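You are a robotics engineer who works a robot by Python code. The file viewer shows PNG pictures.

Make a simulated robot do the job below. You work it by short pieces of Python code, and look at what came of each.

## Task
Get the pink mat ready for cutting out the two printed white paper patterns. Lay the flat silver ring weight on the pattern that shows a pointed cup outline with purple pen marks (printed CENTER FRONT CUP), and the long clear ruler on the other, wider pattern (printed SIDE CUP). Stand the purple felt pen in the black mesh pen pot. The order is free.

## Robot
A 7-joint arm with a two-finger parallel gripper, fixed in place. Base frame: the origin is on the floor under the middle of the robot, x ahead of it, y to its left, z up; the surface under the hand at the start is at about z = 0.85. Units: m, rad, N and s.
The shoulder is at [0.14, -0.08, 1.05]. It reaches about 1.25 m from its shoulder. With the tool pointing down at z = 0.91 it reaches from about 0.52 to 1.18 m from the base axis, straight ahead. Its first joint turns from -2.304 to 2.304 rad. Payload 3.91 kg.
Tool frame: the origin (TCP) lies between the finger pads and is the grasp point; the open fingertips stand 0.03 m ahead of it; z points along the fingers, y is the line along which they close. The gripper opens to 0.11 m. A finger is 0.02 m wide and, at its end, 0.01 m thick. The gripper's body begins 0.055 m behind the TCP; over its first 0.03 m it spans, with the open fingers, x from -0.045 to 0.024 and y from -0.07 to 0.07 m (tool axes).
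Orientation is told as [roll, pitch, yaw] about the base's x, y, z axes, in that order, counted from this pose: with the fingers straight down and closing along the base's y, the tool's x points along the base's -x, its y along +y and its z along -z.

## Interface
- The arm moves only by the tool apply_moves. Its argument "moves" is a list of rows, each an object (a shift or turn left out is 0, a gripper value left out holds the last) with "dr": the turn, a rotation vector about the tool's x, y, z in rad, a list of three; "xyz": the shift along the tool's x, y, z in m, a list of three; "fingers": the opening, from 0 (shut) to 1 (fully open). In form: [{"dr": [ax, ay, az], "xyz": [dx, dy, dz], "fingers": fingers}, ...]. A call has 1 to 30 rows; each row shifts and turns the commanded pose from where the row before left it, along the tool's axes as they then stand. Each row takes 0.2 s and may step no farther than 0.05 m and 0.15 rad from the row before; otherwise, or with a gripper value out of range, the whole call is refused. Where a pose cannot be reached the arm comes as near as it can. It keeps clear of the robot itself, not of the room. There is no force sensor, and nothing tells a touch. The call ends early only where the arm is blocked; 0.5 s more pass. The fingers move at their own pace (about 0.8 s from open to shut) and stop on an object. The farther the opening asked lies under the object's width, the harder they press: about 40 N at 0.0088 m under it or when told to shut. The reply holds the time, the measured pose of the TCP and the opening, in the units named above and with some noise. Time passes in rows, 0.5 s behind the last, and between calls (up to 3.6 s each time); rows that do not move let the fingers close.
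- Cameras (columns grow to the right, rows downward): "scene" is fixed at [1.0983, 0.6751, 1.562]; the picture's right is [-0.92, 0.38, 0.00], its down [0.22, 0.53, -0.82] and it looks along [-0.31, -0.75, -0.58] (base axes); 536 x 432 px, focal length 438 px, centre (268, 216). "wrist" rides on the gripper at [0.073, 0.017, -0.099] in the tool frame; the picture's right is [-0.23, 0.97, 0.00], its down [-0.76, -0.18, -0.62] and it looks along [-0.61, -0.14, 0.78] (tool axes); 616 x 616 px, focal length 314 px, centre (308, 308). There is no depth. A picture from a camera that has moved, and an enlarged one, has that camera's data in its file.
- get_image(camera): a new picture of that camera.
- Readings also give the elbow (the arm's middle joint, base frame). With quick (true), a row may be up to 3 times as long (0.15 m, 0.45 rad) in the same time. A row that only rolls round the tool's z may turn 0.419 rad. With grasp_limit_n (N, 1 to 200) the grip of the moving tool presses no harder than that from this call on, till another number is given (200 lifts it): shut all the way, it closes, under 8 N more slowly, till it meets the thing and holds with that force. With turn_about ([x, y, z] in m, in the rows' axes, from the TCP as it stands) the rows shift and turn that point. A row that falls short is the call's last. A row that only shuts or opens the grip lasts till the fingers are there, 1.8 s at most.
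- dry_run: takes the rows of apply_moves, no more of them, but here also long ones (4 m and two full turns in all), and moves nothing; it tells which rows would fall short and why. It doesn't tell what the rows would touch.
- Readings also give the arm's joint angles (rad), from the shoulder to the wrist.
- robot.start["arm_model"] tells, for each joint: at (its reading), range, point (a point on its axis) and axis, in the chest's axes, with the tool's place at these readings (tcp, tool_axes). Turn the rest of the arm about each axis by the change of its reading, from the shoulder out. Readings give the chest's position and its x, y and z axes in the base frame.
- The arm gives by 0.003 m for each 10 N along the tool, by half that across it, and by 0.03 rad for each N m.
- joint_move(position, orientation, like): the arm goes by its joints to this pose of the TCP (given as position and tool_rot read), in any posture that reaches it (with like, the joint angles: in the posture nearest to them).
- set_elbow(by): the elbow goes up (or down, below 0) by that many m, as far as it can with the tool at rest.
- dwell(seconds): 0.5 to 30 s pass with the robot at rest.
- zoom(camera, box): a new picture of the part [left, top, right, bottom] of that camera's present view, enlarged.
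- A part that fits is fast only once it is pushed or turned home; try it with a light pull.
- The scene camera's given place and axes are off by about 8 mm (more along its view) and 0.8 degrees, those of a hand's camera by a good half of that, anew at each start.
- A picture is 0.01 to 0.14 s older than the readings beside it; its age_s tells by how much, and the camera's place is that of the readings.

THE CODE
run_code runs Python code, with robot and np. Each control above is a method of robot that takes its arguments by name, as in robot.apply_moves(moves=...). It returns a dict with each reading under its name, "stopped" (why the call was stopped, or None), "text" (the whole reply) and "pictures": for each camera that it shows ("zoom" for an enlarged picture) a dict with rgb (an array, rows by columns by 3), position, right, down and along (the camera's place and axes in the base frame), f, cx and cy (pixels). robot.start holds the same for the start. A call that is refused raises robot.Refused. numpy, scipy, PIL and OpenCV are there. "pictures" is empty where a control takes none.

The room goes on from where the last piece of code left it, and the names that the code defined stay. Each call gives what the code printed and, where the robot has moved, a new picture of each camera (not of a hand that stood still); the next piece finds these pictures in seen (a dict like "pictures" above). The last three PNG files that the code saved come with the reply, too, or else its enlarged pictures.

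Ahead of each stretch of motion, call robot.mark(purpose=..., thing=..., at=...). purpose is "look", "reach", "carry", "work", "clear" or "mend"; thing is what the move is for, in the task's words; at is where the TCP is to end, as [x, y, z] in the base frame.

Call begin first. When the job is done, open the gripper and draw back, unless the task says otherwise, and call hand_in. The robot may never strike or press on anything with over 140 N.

Request:
begin()

```text
The code runs in /workdir/runs/start0.
time_s: 0.0
position: [0.7085, 0.0868, 1.2475]
tool_rot: [0.0, 0.0, -0.001]
opening: 0.1099
joint angles: [-0.272, 0.119, 0.016, 1.801, -0.002, 1.22, 0.288]
elbow: [0.2417, -0.0502, 1.5796]
chest position: [0.1408, -0.0003, 1.0498]
chest axes: [[1.0, 0.0, -0.0001], [0.0, 1.0, 0.0], [0.0001, 0.0, 1.0]]
at 0 s; pictures: scene, wrist
```

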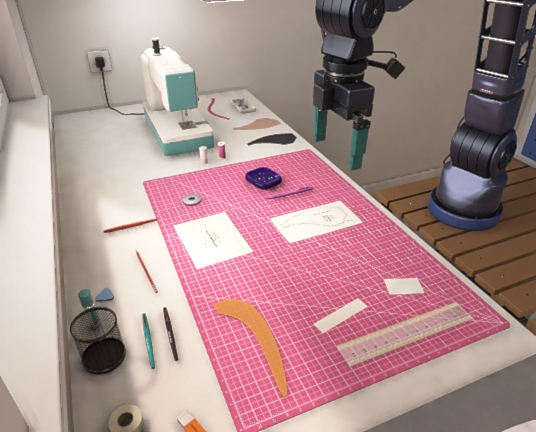

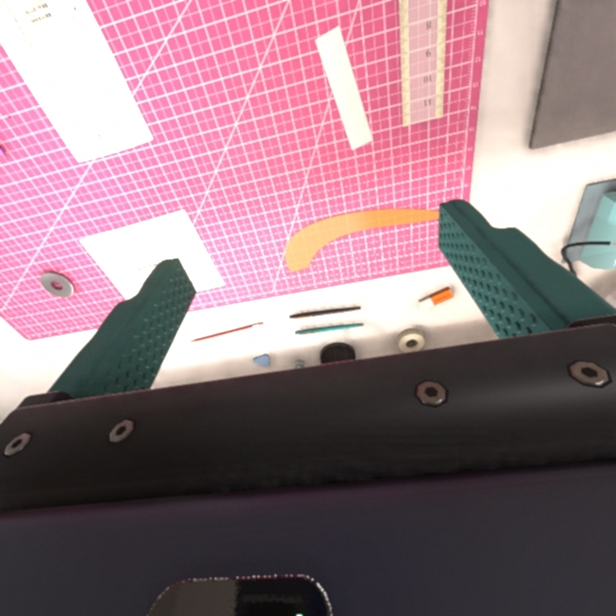

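```python
import numpy as np
from PIL import Image
print(robot.start.keys())
for k,v in robot.start.items():
    if k not in('pictures',): print(k, v)
for c,p in robot.start['pictures'].items():
    print(c,{k:v for k,v in p.items() if k!='rgb'})
z1=robot.zoom(camera='scene',box=[160,150,380,290])
z2=robot.zoom(camera='scene',box=[300,260,520,400])
z3=robot.zoom(camera='scene',box=[50,270,210,400])
print({k:v for k,v in z1['pictures']['zoom'].items() if k!='rgb'}, z1['pictures']['zoom']['rgb'].shape)
```

```text
dict_keys(['stopped', 'text', 'time_s', 'position', 'tool_rot', 'opening', 'joint angles', 'elbow', 'chest position', 'chest axes', 'pictures', 'arm_model'])
stopped None
text time_s: 0.0
position: [0.7085, 0.0868, 1.2475]
tool_rot: [0.0, 0.0, -0.001]
opening: 0.1099
joint angles: [-0.272, 0.119, 0.016, 1.801, -0.002, 1.22, 0.288]
elbow: [0.2417, -0.0502, 1.5796]
chest position: [0.1408, -0.0003, 1.0498]
chest axes: [[1.0, 0.0, -0.0001], [0.0, 1.0, 0.0], [0.0001, 0.0, 1.0]]
time_s 0.0
position [0.7085, 0.0868, 1.2475]
tool_rot [0.0, 0.0, -0.001]
opening 0.1099
joint angles [-0.272, 0.119, 0.016, 1.801, -0.002, 1.22, 0.288]
elbow [0.2417, -0.0502, 1.5796]
chest position [0.1408, -0.0003, 1.0498]
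chest axes [[1.0, 0.0, -0.0001], [0.0, 1.0, 0.0], [0.0001, 0.0, 1.0]]
arm_model {'at': [-0.27279, 0.11903, 0.01518, 1.80188, -0.00192, 1.22068, 0.2885], 'range': [[-2.25147, 2.25147], [-1.46608, 2.05949], [-2.56563, 2.56563], [0.03491, 2.56563], [-2.86234, 2.86234], [-2.00713, 2.00713], [-3.00197, 3.00197]], 'point': [[0.0, -0.08, -0.1698], [-0.0001, -0.08, 0.0002], [0.0185, -0.0748, 0.1613], [0.1042, -0.0501, 0.5319], [0.2627, -0.0031, 0.5189], [0.5684, 0.0876, 0.4025], [0.5684, 0.0876, 0.3325]], 'axis': [[0.0001, 0.0, -1.0], [-0.2694, 0.963, 0.0], [0.1143, 0.032, 0.9929], [-0.2838, 0.9589, 0.0018], [0.9005, 0.2672, -0.343], [-0.2845, 0.9587, -0.0001], [0.0001, -0.0001, -1.0]], 'slides': [False, False, False, False, False, False, False], 'tcp': [0.5684, 0.0875, 0.1975], 'tool_axes': [[-1.0, 0.0, -0.0001], [0.0, 1.0, -0.0001], [0.0001, -0.0001, -1.0]]}
scene {'position': array([1.0983, 0.6751, 1.562 ]), 'right': array([-0.9238,  0.3828,  0.    ]), 'down': array([ 0.2213,  0.534 , -0.816 ]), 'along': array([-0.3124, -0.7539, -0.578 ]), 'f': 437.5, 'cx': 268.0, 'cy': 216.0, 'age_s': 0.025}
wrist {'position': array([0.6359, 0.1048, 1.3457]), 'right': array([ 0.2278,  0.9737, -0.0018]), 'down': array([ 0.7624, -0.1771,  0.6224]), 'along': array([ 0.6057, -0.1431, -0.7827]), 'f': 313.5, 'cx': 308.0, 'cy': 308.0, 'age_s': 0.023}
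{'position': array([1.0983, 0.6751, 1.562 ]), 'right': array([-0.9238,  0.3828,  0.    ]), 'down': array([ 0.2213,  0.534 , -0.816 ]), 'along': array([-0.3124, -0.7539, -0.578 ]), 'f': 1066.0, 'cx': 263.1, 'cy': 206.3, 'age_s': 0.025} (432, 536, 3)
at 0 s; pictures: 002_zoom.png, 003_zoom.png, 004_zoom.png
```

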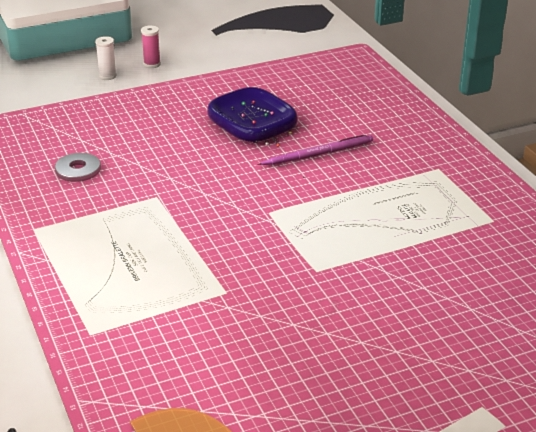

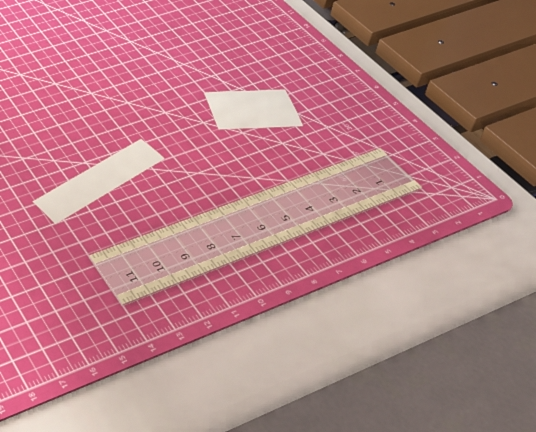

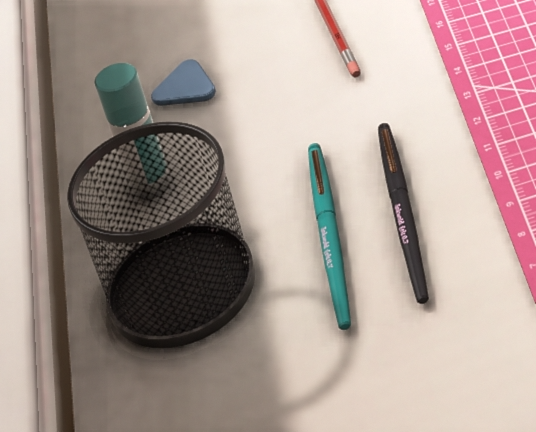

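```python
z4=robot.zoom(camera='scene',box=[170,200,260,272])
z5=robot.zoom(camera='scene',box=[268,185,364,255])
z6=robot.zoom(camera='wrist',box=[0,0,200,200])
```

```text
at 0 s; pictures: 005_zoom.png, 006_zoom.png, 007_zoom.png
```

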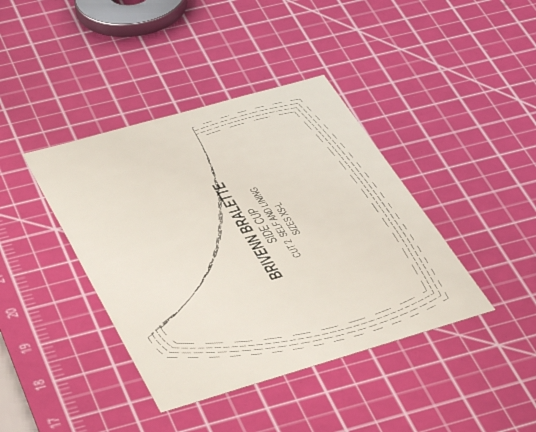

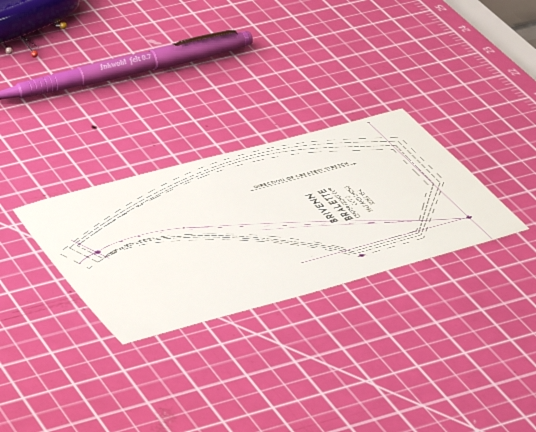

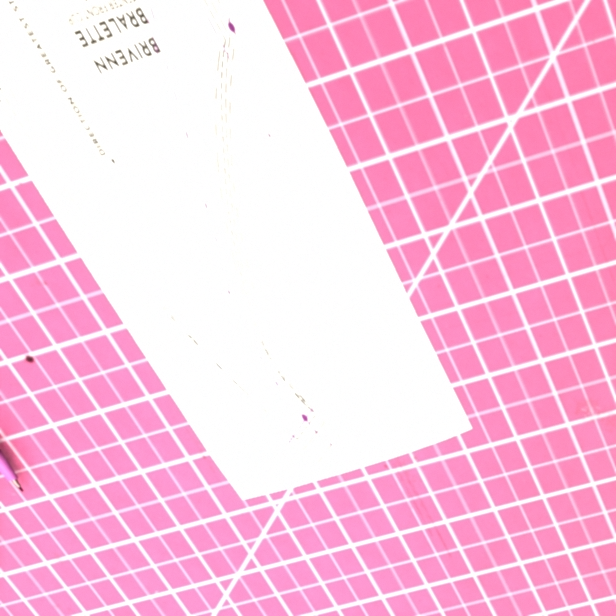

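```python
def ray(p,u,v):
    d=np.array(p['along'])+np.array(p['right'])*(u-p['cx'])/p['f']+np.array(p['down'])*(v-p['cy'])/p['f']
    return np.array(p['position']),d/np.linalg.norm(d)
def onz(p,u,v,z=0.85):
    o,d=ray(p,u,v); return o+d*(z-o[2])/d[2]
def proj(p,X):
    d=np.array(X)-np.array(p['position']); w=d@p['along']
    return np.array([p['cx']+p['f']*(d@p['right'])/w,p['cy']+p['f']*(d@p['down'])/w])
def tri(*obs):
    A=np.zeros((3,3));b=np.zeros(3)
    for p,u,v in obs:
        o,d=ray(p,u,v);M=np.eye(3)-np.outer(d,d);A+=M;b+=M@o
    X=np.linalg.solve(A,b)
    return X,[np.round(np.linalg.norm(np.cross(X-ray(p,u,v)[0],ray(p,u,v)[1])),4) for p,u,v in obs]
np.set_printoptions(precision=4,suppress=True)
S=robot.start['pictures']['scene'];W0=robot.start['pictures']['wrist']
P=lambda z:z['pictures']['zoom']
print('side cup',[onz(P(z4),*c) for c in [(24,153),(324,74),(495,309),(161,412)]])
print('cf cup',[onz(P(z5),*c) for c in [(14,210),(402,109),(528,229),(124,344)]])
print('ruler',[onz(P(z2),*c) for c in [(89,257),(383,149),(422,186),(122,304)]])
print('pen',[onz(P(z1),*c,0.856) for c in [(259,164),(374,138)]])
print('ring',onz(P(z1),78,163,0.857))
print('pot bottom',onz(P(z3),181,285,0.85),'top',onz(P(z3),146,180,0.95))
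print(tri((P(z5),14,210),(P(z6),246,500)),tri((P(z5),124,344),(P(z6),472,428)))
print(tri((P(z2),89,257),(W0,404,125)),tri((P(z2),122,304),(W0,442,117)))
print(tri((P(z1),78,163),(W0,57,284)))
print(tri((P(z4),324,74),(W0,80,239)),tri((P(z4),495,309),(W0,186,210)),tri((P(z4),161,412),(W0,224,285)))
z7=robot.zoom(camera='wrist',box=[20,245,100,325])
z8=robot.zoom(camera='scene',box=[172,184,212,216])
z9=robot.zoom(camera='scene',box=[240,160,320,224])
```

```text
side cup [array([ 0.9677, -0.3107,  0.85  ]), array([ 0.821 , -0.3187,  0.85  ]), array([ 0.8077, -0.1242,  0.85  ]), array([ 0.9554, -0.1155,  0.85  ])]
cf cup [array([ 0.7124, -0.2379,  0.85  ]), array([ 0.4868, -0.2438,  0.85  ]), array([ 0.484 , -0.1258,  0.85  ]), array([ 0.7065, -0.1201,  0.85  ])]
ruler [array([0.7596, 0.2123, 0.85  ]), array([0.4548, 0.2101, 0.85  ]), array([0.4543, 0.2575, 0.85  ]), array([0.7582, 0.2611, 0.85  ])]
pen [array([ 0.6873, -0.3297,  0.856 ]), array([ 0.5307, -0.3298,  0.856 ])]
ring [ 0.89   -0.4145  0.857 ]
pot bottom [1.1874 0.0579 0.85  ] top [1.1856 0.067  0.95  ]
(array([ 0.6835, -0.2936,  0.8002]), [np.float64(0.0063), np.float64(0.0063)]) (array([ 0.6811, -0.1549,  0.811 ]), [np.float64(0.0084), np.float64(0.0084)])
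(array([0.7462, 0.2123, 0.8396]), [np.float64(0.0108), np.float64(0.0108)]) (array([0.7469, 0.2632, 0.8436]), [np.float64(0.0101), np.float64(0.0101)])
(array([ 0.8748, -0.4897,  0.8062]), [np.float64(0.0019), np.float64(0.0019)])
(array([ 0.8005, -0.3833,  0.7993]), [np.float64(0.004), np.float64(0.004)]) (array([ 0.7916, -0.1536,  0.817 ]), [np.float64(0.0066), np.float64(0.0066)]) (array([ 0.9484, -0.1458,  0.8199]), [np.float64(0.0025), np.float64(0.0025)])
at 0 s; pictures: 008_zoom.png, 009_zoom.png, 010_zoom.png
```

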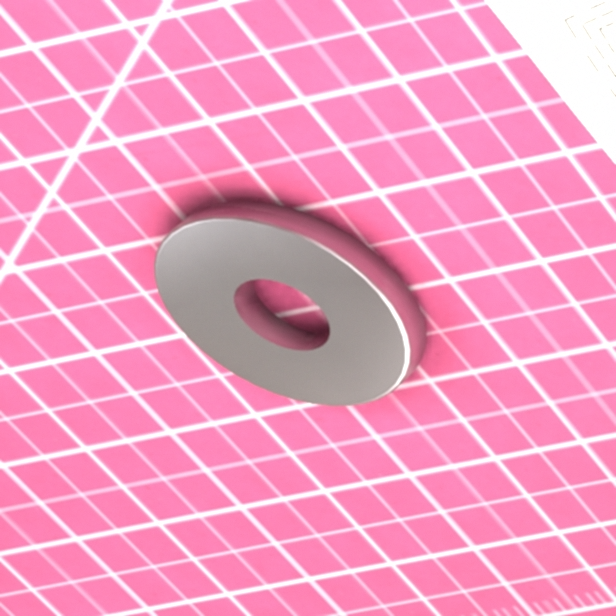

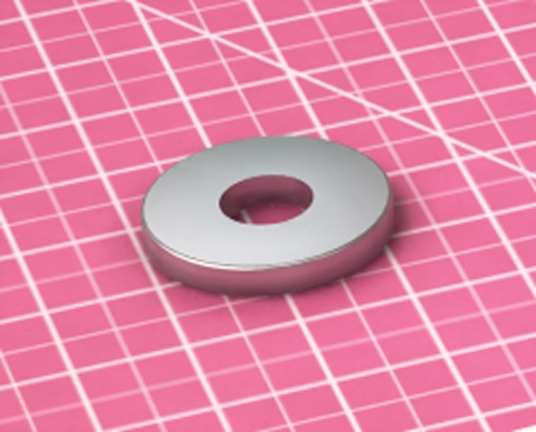

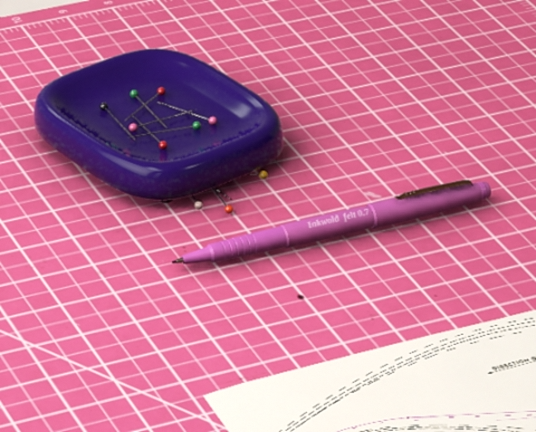

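```python
import cv2
def mosaic(cam,W,H,n,k):
    # n x n tiles -> one big picture at k-times scale
    tiles=[]
    for j in range(n):
        for i in range(n):
            b=[round(i*W/n),round(j*H/n),round((i+1)*W/n),round((j+1)*H/n)]
            tiles.append(P(robot.zoom(camera=cam,box=b)))
    return tiles
def stitch(tiles,base,k):
    H,W=base['rgb'].shape[:2]
    out=np.zeros((H*k,W*k,3),np.uint8)
    f=base['f']*k;cx=base['cx']*k;cy=base['cy']*k
    for t in tiles:
        s=f/t['f']
        M=np.array([[s,0,cx-s*t['cx']+0.5*s-0.5],[0,s,cy-s*t['cy']+0.5*s-0.5]])
        im=cv2.warpAffine(t['rgb'],M,(W*k,H*k),flags=cv2.INTER_LINEAR,borderMode=cv2.BORDER_REPLICATE)
        m=cv2.warpAffine(np.ones(t['rgb'].shape[:2],np.uint8),M,(W*k,H*k),flags=cv2.INTER_NEAREST)
        out[m>0]=im[m>0]
    p=dict(tiles[0]);p.update(rgb=out,f=f,cx=cx,cy=cy);return p
ts=mosaic('scene',536,432,4,4);SB=stitch(ts,S,4)
tw=mosaic('wrist',616,616,4,4);WB=stitch(tw,W0,4)
def rect(p,x0,x1,y0,y1,res=0.001,z=0.85):
    # rows: x decreasing (far at top); cols: y decreasing (left = +y)
    xs=np.arange(x1,x0,-res);ys=np.arange(y1,y0,-res)
    X,Y=np.meshgrid(xs,ys,indexing='ij')
    D=np.stack([X,Y,np.full_like(X,z)],-1)-p['position']
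    w=D@p['along']
    u=p['cx']+p['f']*(D@p['right'])/w-0.5;v=p['cy']+p['f']*(D@p['down'])/w-0.5
    return cv2.remap(p['rgb'],u.astype(np.float32),v.astype(np.float32),cv2.INTER_LINEAR)
Image.fromarray(rect(SB,0.3,1.3,-0.7,0.45)).save('rs.png')
Image.fromarray(rect(WB,0.3,1.3,-0.7,0.45)).save('rw.png')
Image.fromarray(SB['rgb']).resize((1608,1296)).save('sb.png')
print(ts[0]['f'],ts[0]['cx'],ts[0]['cy'],tw[0]['f'],tw[0]['cx'],tw[0]['position'],tw[5]['position'])
```

```text
1750.2 1072.0 864.0 1253.8 1232.0 [0.6359 0.1048 1.3457] [0.6359 0.1048 1.3457]
at 0 s; pictures: rs.png, rw.png, sb.png
```

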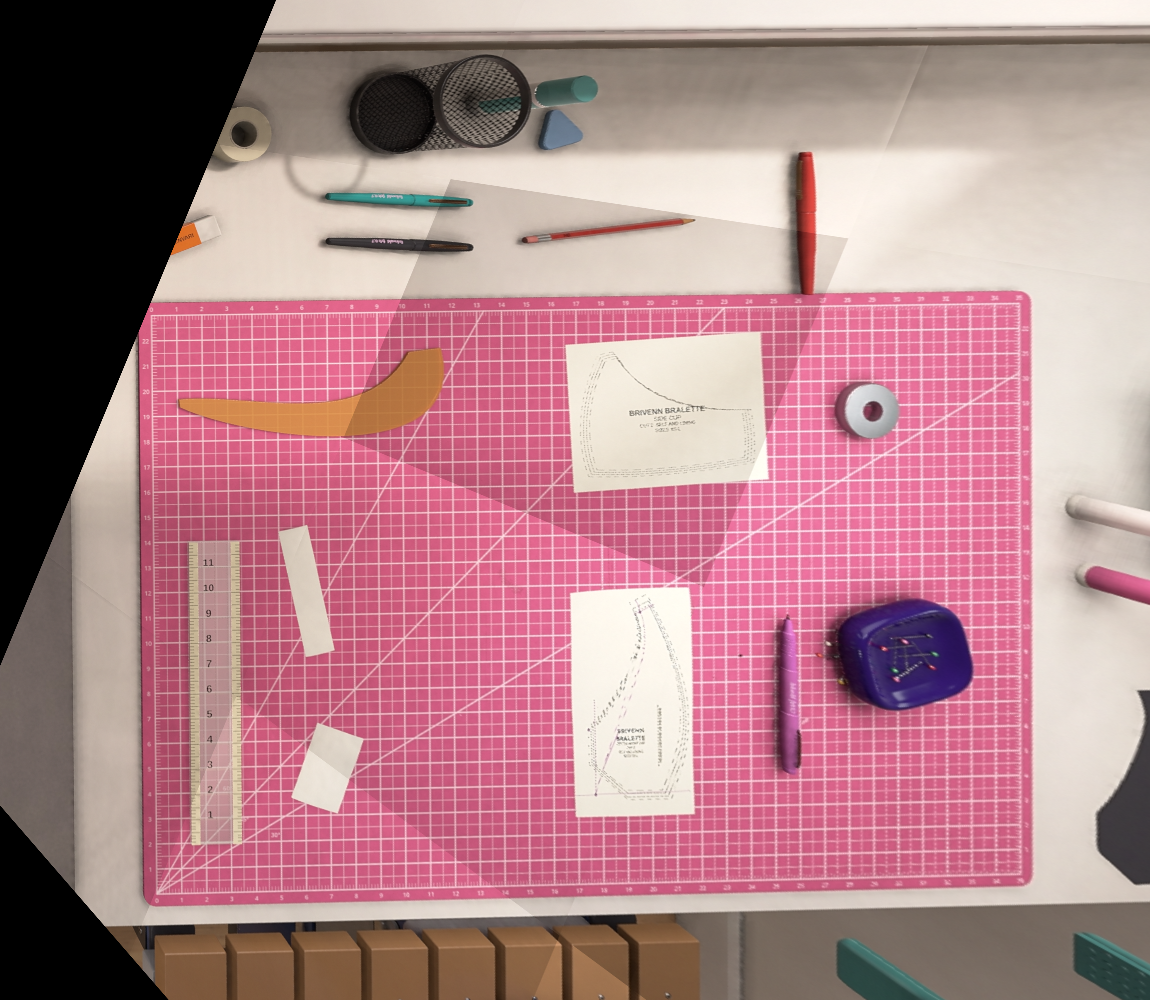

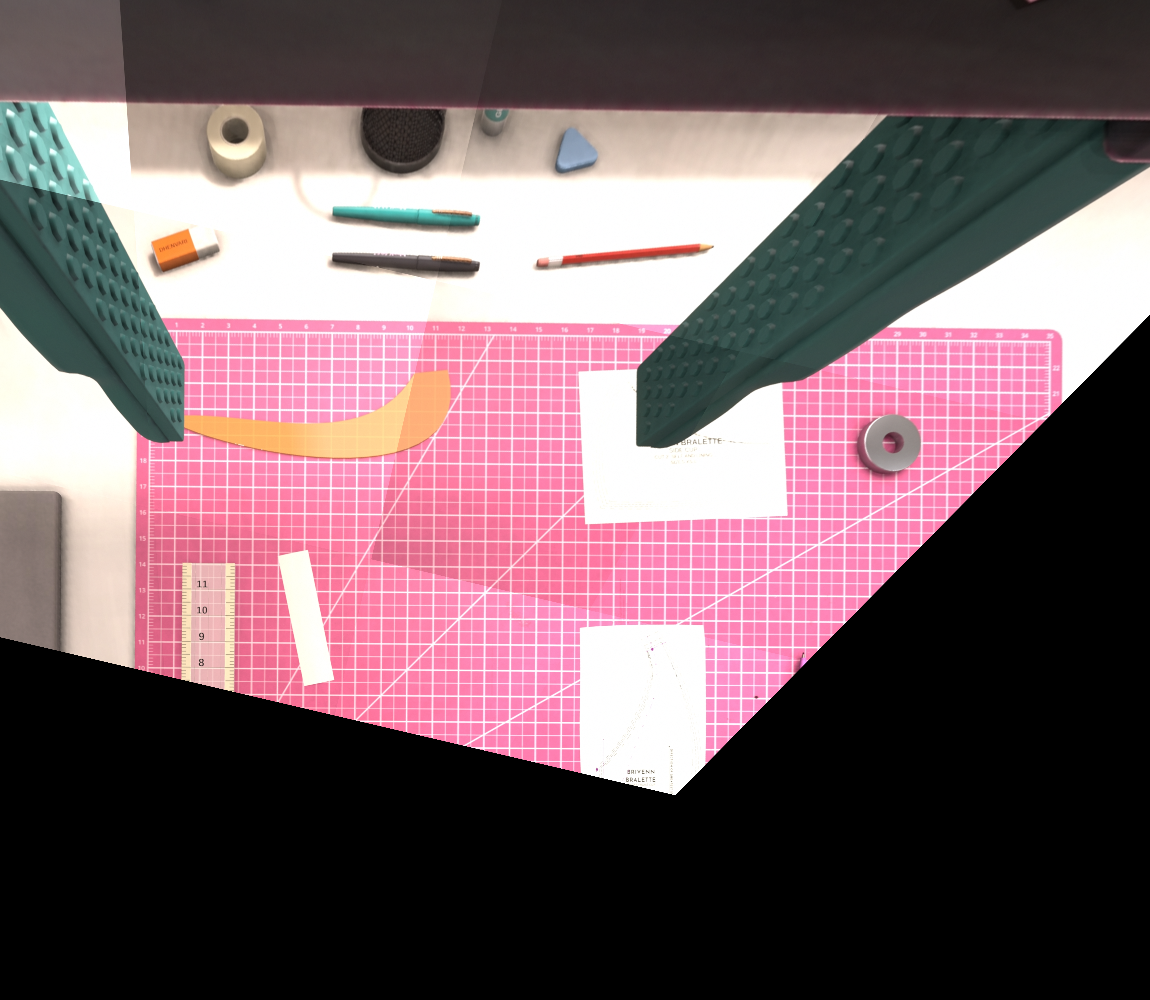

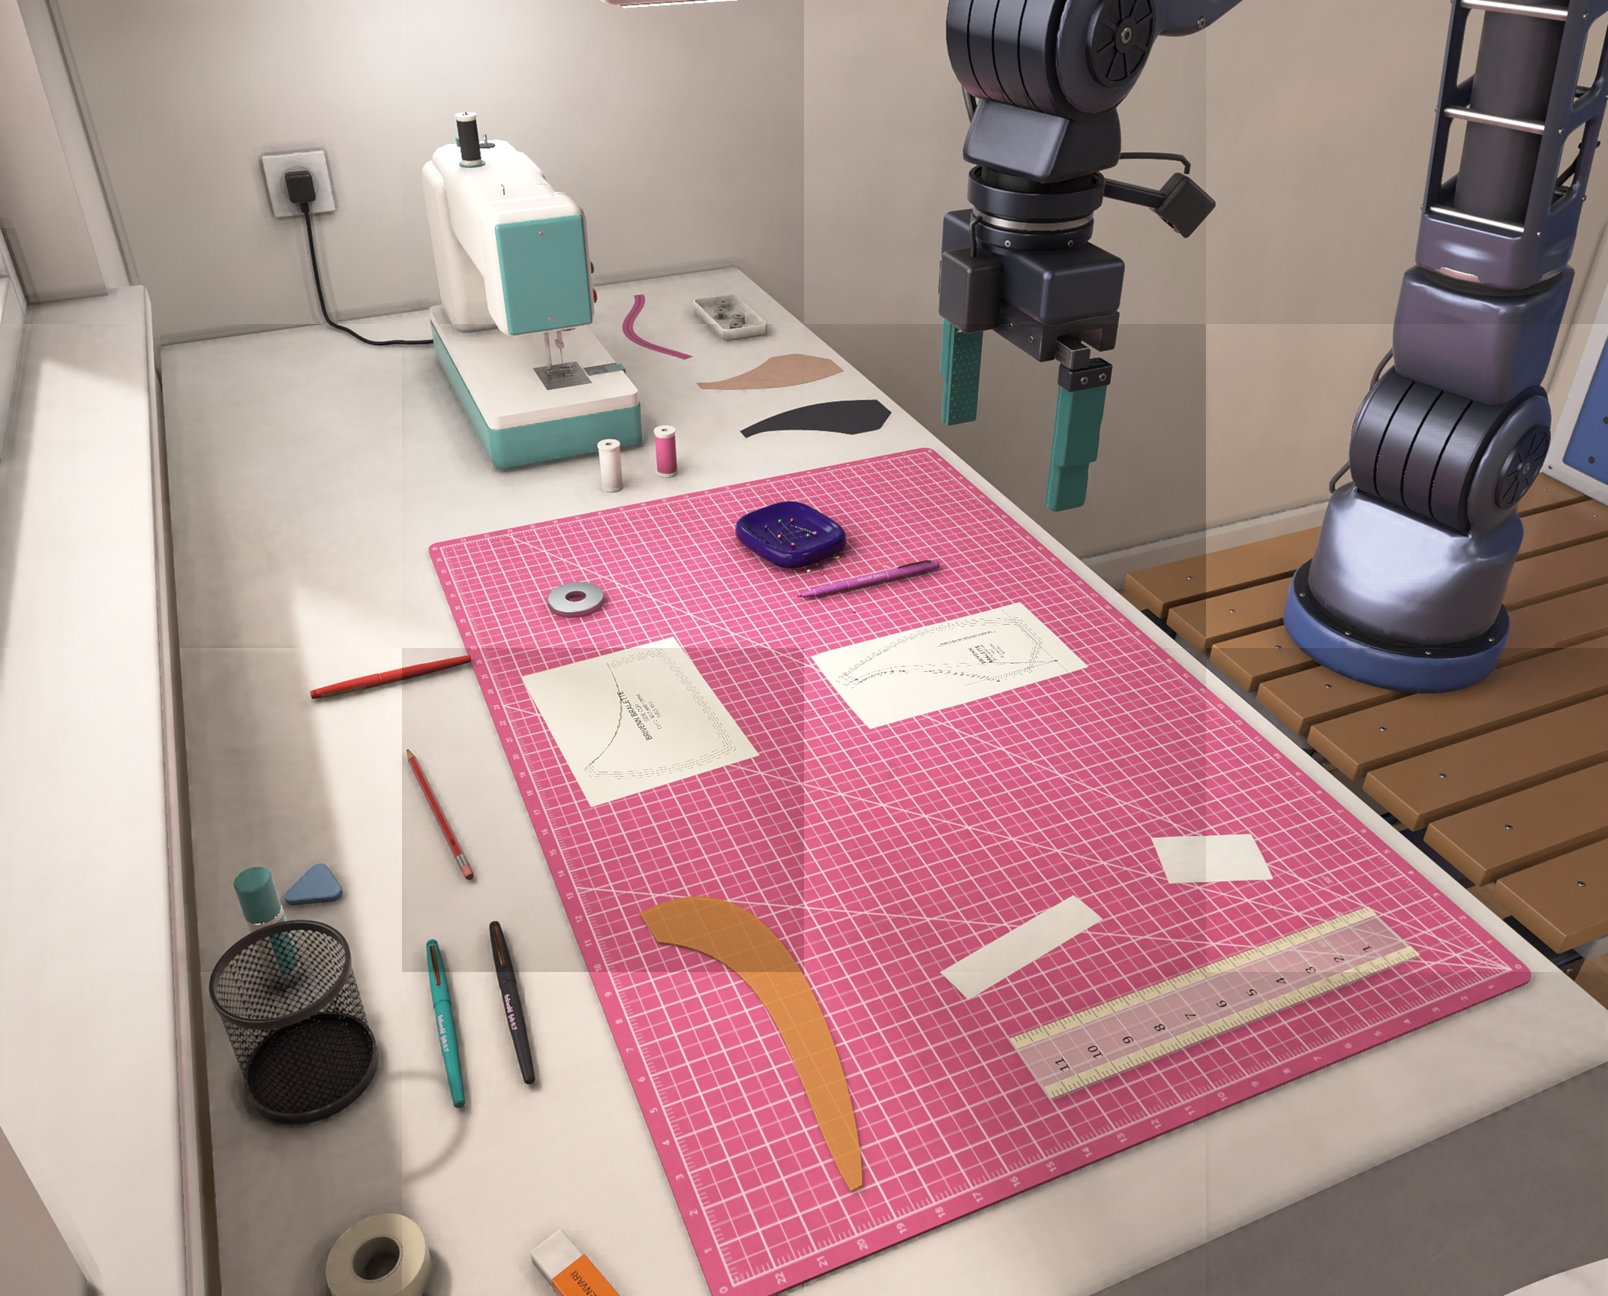

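```python
from scipy.optimize import least_squares
from scipy.spatial.transform import Rotation as Rot
IN=0.0254
def camR(p): return np.array([p['right'],p['down'],p['along']])  # world->cam
def Kof(p): return np.array([[p['f'],0,p['cx']],[0,p['f'],p['cy']],[0,0,1]])
def rect_px_to_img(p,c,r,x1=1.3,y1=0.45,z=0.85): return proj(p,[x1-r*0.001,y1-c*0.001,z])
# mat frame: X = b (inches up the mat, ~ +x), Y = -a (~ +y), Z up
def m3(a,b): return np.array([b*IN,-a*IN,0.])
def pnp(p,ab,uv,guess=None):
    obj=np.array([m3(*q) for q in ab]);uv=np.array(uv,float)
    ok,rv,tv=cv2.solvePnP(obj,uv,Kof(p),None,flags=cv2.SOLVEPNP_IPPE)
    rv,tv=cv2.solvePnPRefineLM(obj,uv,Kof(p),None,rv,tv)
    R=cv2.Rodrigues(rv)[0];return R,(-R.T@tv).ravel()
def matcam(p,R,C):
    q=dict(p);q.update(position=C,right=R[0],down=R[1],along=R[2]);return q
def refine(p,R,C,iters=3,ppi=40,verbose=True,win=8):
    for it in range(iters):
        q=matcam(p,R,C)
        aa=(np.arange(36*ppi)/ppi-0.5);bb=(np.arange(24*ppi)/ppi-0.5)
        A,B=np.meshgrid(aa,bb)
        D=np.stack([B*IN,-A*IN,0*A],-1)-C;w=D@R[2]
        u=p['cx']+p['f']*(D@R[0])/np.maximum(w,1e-3)-0.5;v=p['cy']+p['f']*(D@R[1])/np.maximum(w,1e-3)-0.5
        im=cv2.remap(p['rgb'],u.astype(np.float32),v.astype(np.float32),cv2.INTER_LINEAR).astype(float)
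        g=im[...,1];pink=(im[...,0]-im[...,1]>35)&(im[...,0]>120)&(im[...,2]>im[...,1]-5)
        ab=[];uv=[];h=int(ppi*0.4)
        for a in range(1,35):
            for b in range(1,23):
                c=int(round((a+0.5)*ppi));r=int(round((b+0.5)*ppi))
                pt=g[r-h:r+h+1,c-h:c+h+1];pk=pink[r-h:r+h+1,c-h:c+h+1]
                cs=[pk[:6,:6],pk[-6:,:6],pk[:6,-6:],pk[-6:,-6:]]
                if min(x.mean() for x in cs)<0.7 or pk.mean()<0.5: continue
                off=[]
                for prof in (np.median(pt,0),np.median(pt,1)):
                    prof=cv2.GaussianBlur(prof[None],(0,0),1.2)[0]
                    k=np.argmax(prof[h-win:h+win+1])+h-win
                    if prof[k]-np.median(prof)<12 or abs(k-h)>=win: break
                    den=prof[k-1]-2*prof[k]+prof[k+1]
                    off.append(k-h+0.5*(prof[k-1]-prof[k+1])/den)
                if len(off)<2: continue
                ab.append((a,b));uv.append(proj(q,m3(a+off[0]/ppi,b+off[1]/ppi)))
        ab=np.array(ab);uv=np.array(uv);keep=np.ones(len(ab),bool)
        for _ in range(4):
            R,C=pnp(p,ab[keep],uv[keep])
            e=np.array([np.linalg.norm(proj(matcam(p,R,C),m3(*x))-y) for x,y in zip(ab,uv)])
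            keep=e<max(3*np.median(e),0.3)
        if verbose: print(len(ab),keep.sum(),'med err px',np.median(e).round(3),C)
    return R,C,im,ab[keep],uv[keep]
ab=[(0,0),(35,0),(35,23),(0,23)]
uv=[rect_px_to_img(SB,*c) for c in [(157,893),(1020,872),(1018,304),(152,316)]]
RS,CS=pnp(SB,ab,uv);RS,CS,imS,abS,uvS=refine(SB,RS,CS,4)
ab=[(0,15),(23*np.tan(np.radians(30)),23),(35,23),(35,35*np.tan(np.radians(30))),(0,23)]
ab=[(0,15),(23*np.tan(np.radians(30)),23),(35,23),(35,35*np.tan(np.radians(30))),(16.7,16.7*np.tan(np.radians(30)))]
uv=[rect_px_to_img(WB,*c) for c in [(149,538),(494,335),(1049,342),(1049,415),(581,680)]]
RW,CW=pnp(WB,ab,uv);RW,CW,imW,abW,uvW=refine(WB,RW,CW,4)
Image.fromarray(imS[::-1].astype(np.uint8)).save('ms.png');Image.fromarray(imW[::-1].astype(np.uint8)).save('mw.png')
for nm,p,R,C in(('S',SB,RS,CS),('W',WB,RW,CW)):
    Rm=camR(p).T@R  # mat->base
    print(nm,'rot deg',np.degrees(Rot.from_matrix(Rm).as_rotvec()),'origin',p['position']-Rm@C,'cam above mat',C[2],'-> z',p['position'][2]-C[2])
```

```text
502 501 med err px 0.029 [0.7066 0.3845 0.7104]
519 518 med err px 0.024 [0.7066 0.3845 0.7104]
519 518 med err px 0.024 [0.7066 0.3845 0.7104]
519 518 med err px 0.024 [0.7066 0.3845 0.7104]
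262 260 med err px 0.042 [ 0.2584 -0.1907  0.4866]
261 259 med err px 0.033 [ 0.2584 -0.1907  0.4866]
261 259 med err px 0.034 [ 0.2584 -0.1907  0.4866]
261 259 med err px 0.034 [ 0.2584 -0.1907  0.4866]
S rot deg [ 0.6392 -0.3039  0.6933] origin [0.4001 0.2901 0.8436] cam above mat 0.7104331484487278 -> z 0.8515668515512722
W rot deg [ 0.3628  0.0407 -0.4809] origin [0.3788 0.3007 0.8605] cam above mat 0.48657883700809895 -> z 0.8591211629919009
at 0 s; pictures: ms.png, mw.png
```

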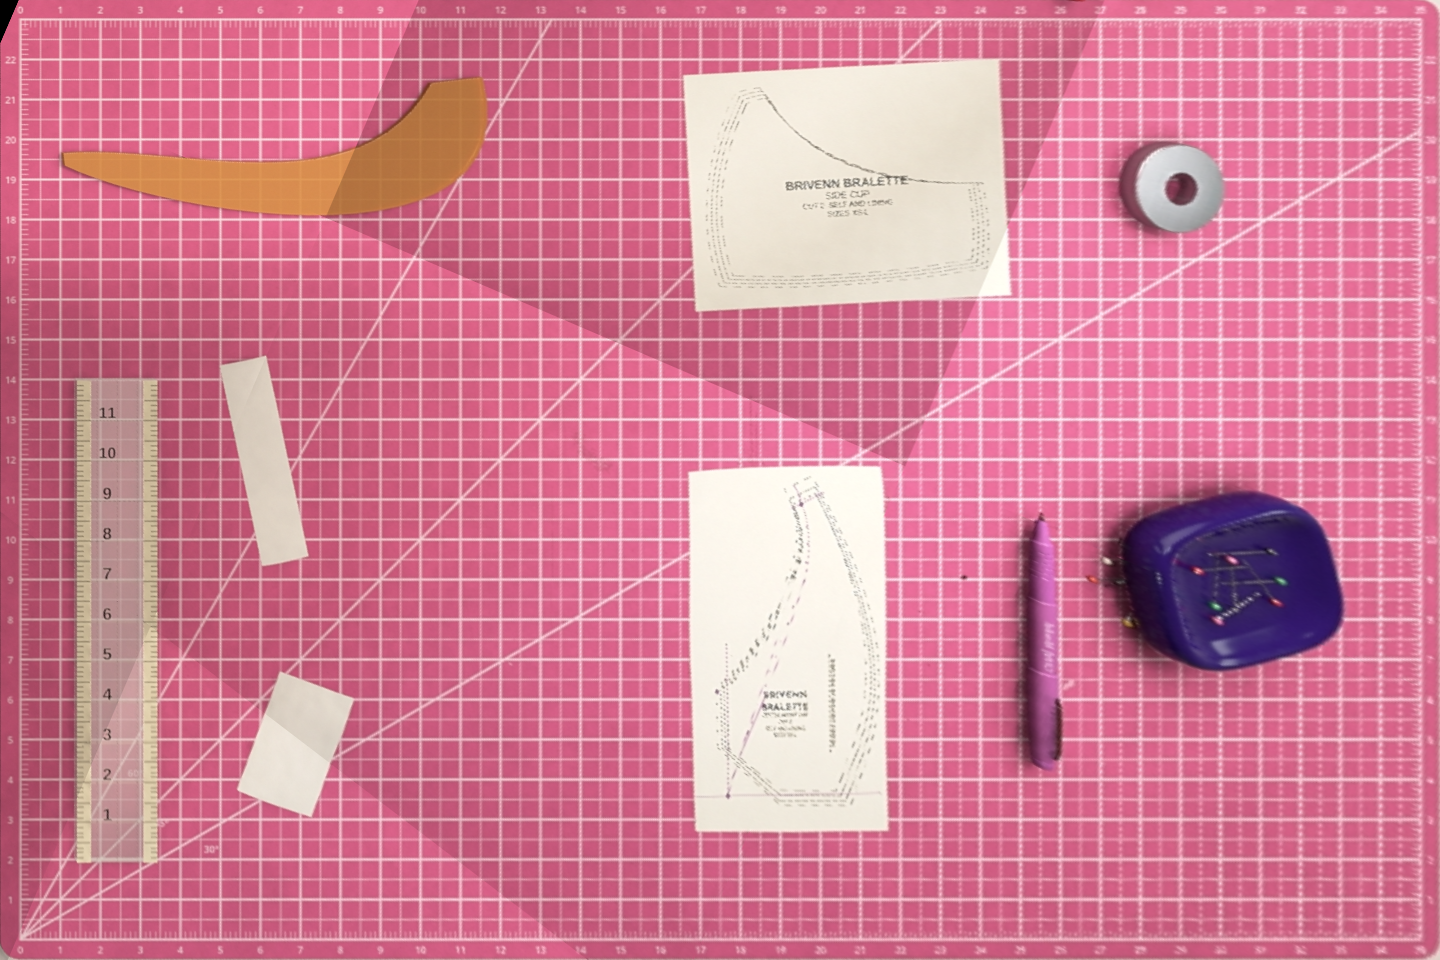

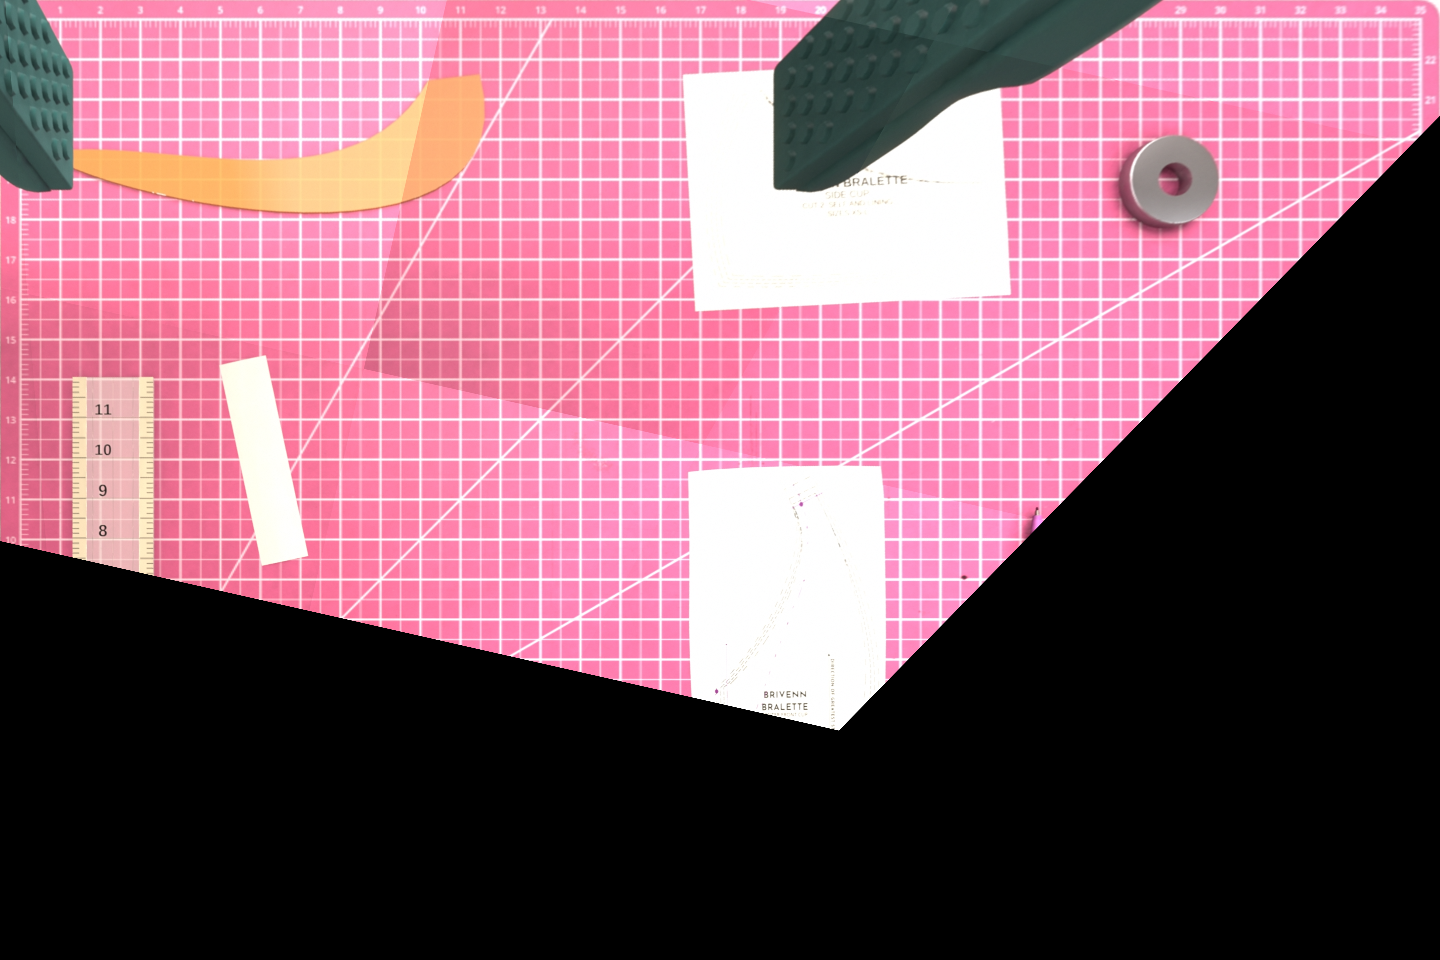

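```python
za=robot.zoom(camera='scene',box=[300,105,390,177])
zb=robot.zoom(camera='wrist',box=[130,240,230,340])
zc=robot.zoom(camera='wrist',box=[420,180,520,280])
zd=robot.zoom(camera='scene',box=[160,0,290,105])
Image.fromarray(cv2.resize(P(za)['rgb'],None,fx=2,fy=2,interpolation=cv2.INTER_CUBIC)).save('a.png')
Image.fromarray(np.hstack([P(zb)['rgb'],P(zc)['rgb']])).save('b.png')
Image.fromarray(P(zd)['rgb']).save('c.png')
```

```text
at 0 s; pictures: a.png, b.png, c.png
```

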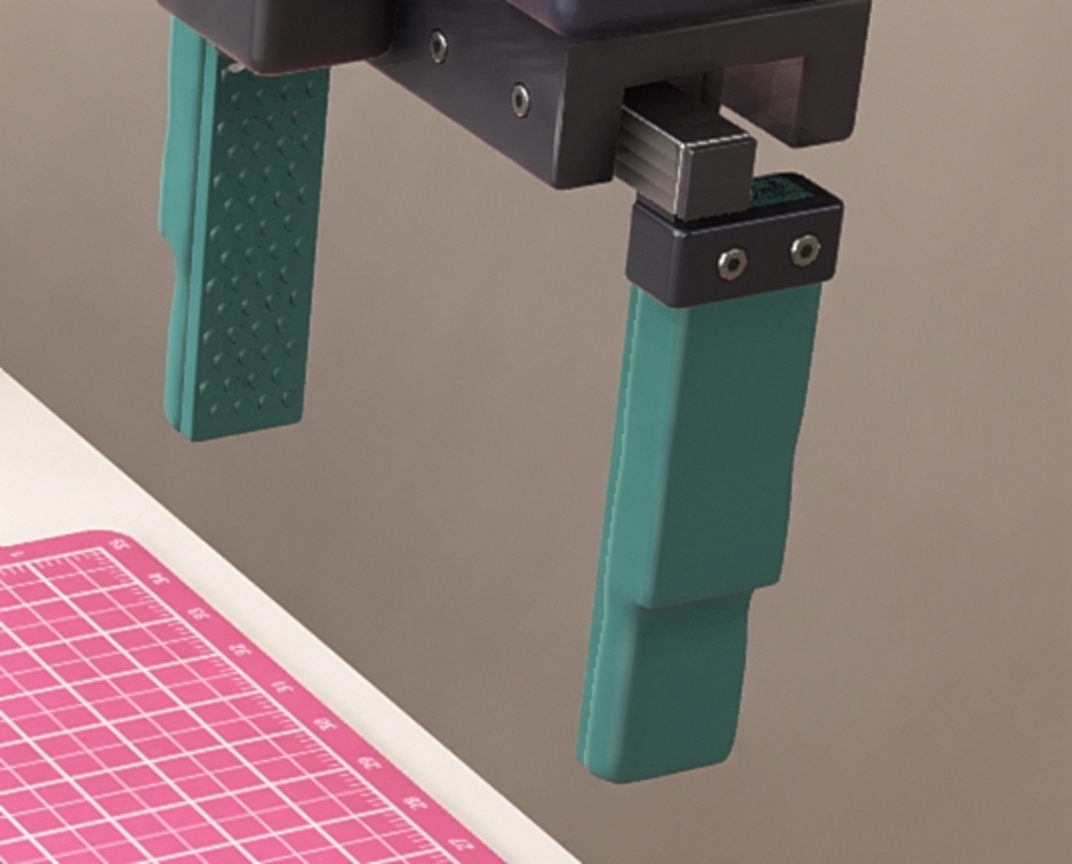

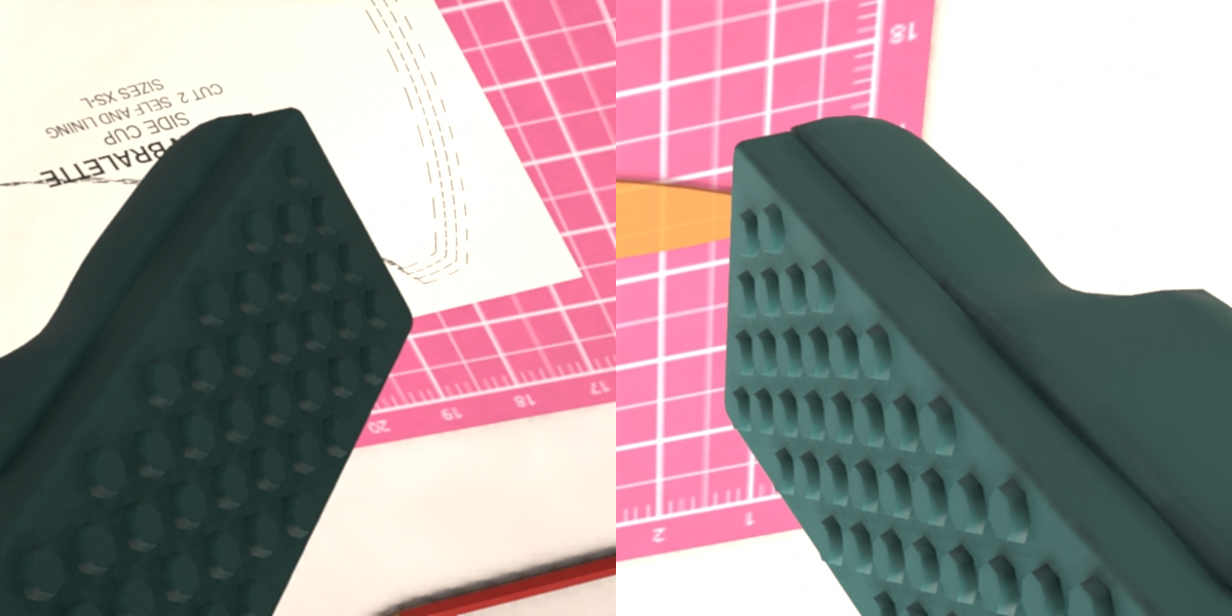

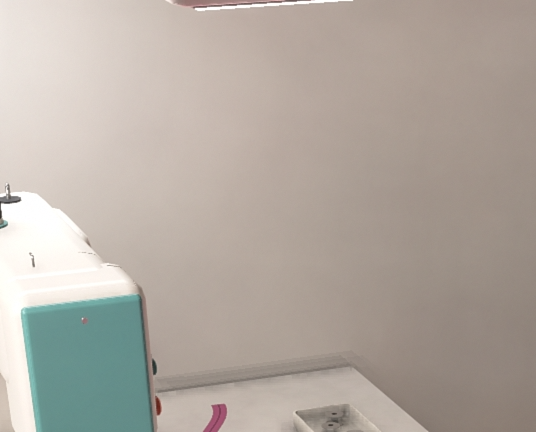

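```python
mS=lambda p:matcam(p,RS,CS); mW=lambda p:matcam(p,RW,CW)
A=mS(P(za));B=mW(P(zb));Cc=mW(P(zc))
f1=tri((A,194/2,441/2),(B,413,322));f2=tri((A,303/2,421/2),(B,296,107));f3=tri((A,577/2,764/2),(Cc,109,412))
print(f1,f2,f3,sep='\n')
tcp=np.array(robot.start['position'])
for f,o in((f1,[0.01,-0.055,-0.03]),(f2,[-0.01,-0.055,-0.03]),(f3,[0.01,0.055,-0.03])):
    print(tcp+o-f[0])
print(f3[0]-f1[0], f1[0]-f2[0])
zt=f1[0][2]
print([onz(B,413,322,zt),onz(B,296,107,zt),onz(Cc,109,412,zt),onz(Cc,119,142,zt)])
rs=[robot.get_image(camera='wrist') for i in range(8)]
print(rs[0].keys())
print(np.array([r['pictures']['wrist']['position'] for r in rs]))
print(rs[0]['text'])
```

```text
(array([ 0.3321, -0.2627,  0.3648]), [np.float64(0.0001), np.float64(0.0001)])
(array([ 0.3128, -0.2628,  0.3647]), [np.float64(0.0001), np.float64(0.0001)])
(array([ 0.3325, -0.1509,  0.364 ]), [np.float64(0.0002), np.float64(0.0002)])
[0.3864 0.2945 0.8527]
[0.3857 0.2946 0.8528]
[0.386  0.2927 0.8535]
[ 0.0004  0.1118 -0.0008] [0.0193 0.0001 0.0002]
[array([ 0.3323, -0.2628,  0.3648]), array([ 0.3128, -0.2628,  0.3648]), array([ 0.3322, -0.1513,  0.3648]), array([ 0.3128, -0.1513,  0.3648])]
dict_keys(['stopped', 'text', 'taken', 'pictures'])
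[[0.6359 0.1048 1.3457]
 [0.6359 0.1048 1.3457]
 [0.6359 0.1048 1.3457]
 [0.6359 0.1048 1.3457]
 [0.6359 0.1048 1.3457]
 [0.6359 0.1048 1.3457]
 [0.6359 0.1048 1.3457]
 [0.6359 0.1048 1.3457]]
taken
at 0 s; pictures: none, as the robot has not moved
```

```python
O=np.array([0.3860,0.2938,0.8527]);ZM=O[2]
bS=lambda p:matcam(p,RS,CS+O); bW=lambda p:matcam(p,RW,CW+O)
print('side cup',[onz(bS(P(z4)),*c,ZM) for c in [(24,153),(324,74),(495,309),(161,412)]])
print('cf cup',[onz(bS(P(z5)),*c,ZM) for c in [(14,210),(402,109),(528,229),(124,344)]])
print('ring top',tri((bS(P(z8)),266.5,199.5),(bW(P(z7)),282,314)))
print('ruler',tri((bS(P(z2)),89,257),(bW(W0),404,125)),tri((bS(P(z2)),122,304),(bW(W0),442,117)))
zr1=robot.zoom(camera='scene',box=[328,332,372,368])
zr2=robot.zoom(camera='wrist',box=[392,80,452,140])
zr3=robot.zoom(camera='scene',box=[436,292,480,328])
zp=robot.zoom(camera='scene',box=[50,280,160,380])
Image.fromarray(np.hstack([P(zr1)['rgb'],P(zr3)['rgb']])).save('a.png')
Image.fromarray(P(zr2)['rgb']).save('b.png')
Image.fromarray(cv2.resize(P(zp)['rgb'],None,fx=2,fy=2,interpolation=cv2.INTER_CUBIC)).save('c.png')
```

```text
side cup [array([ 0.9442, -0.3281,  0.8527]), array([ 0.7949, -0.3356,  0.8527]), array([ 0.7848, -0.1355,  0.8527]), array([ 0.9346, -0.1276,  0.8527])]
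cf cup [array([ 0.6858, -0.2518,  0.8527]), array([ 0.4556, -0.2566,  0.8527]), array([ 0.4553, -0.1351,  0.8527]), array([ 0.682 , -0.1307,  0.8527])]
ring top (array([ 0.865 , -0.431 ,  0.8604]), [np.float64(0.0001), np.float64(0.0001)])
ruler (array([0.7419, 0.2096, 0.854 ]), [np.float64(0.0009), np.float64(0.0009)]) (array([0.7426, 0.2592, 0.8552]), [np.float64(0.0), np.float64(0.0)])
at 0 s; pictures: a.png, b.png, c.png
```

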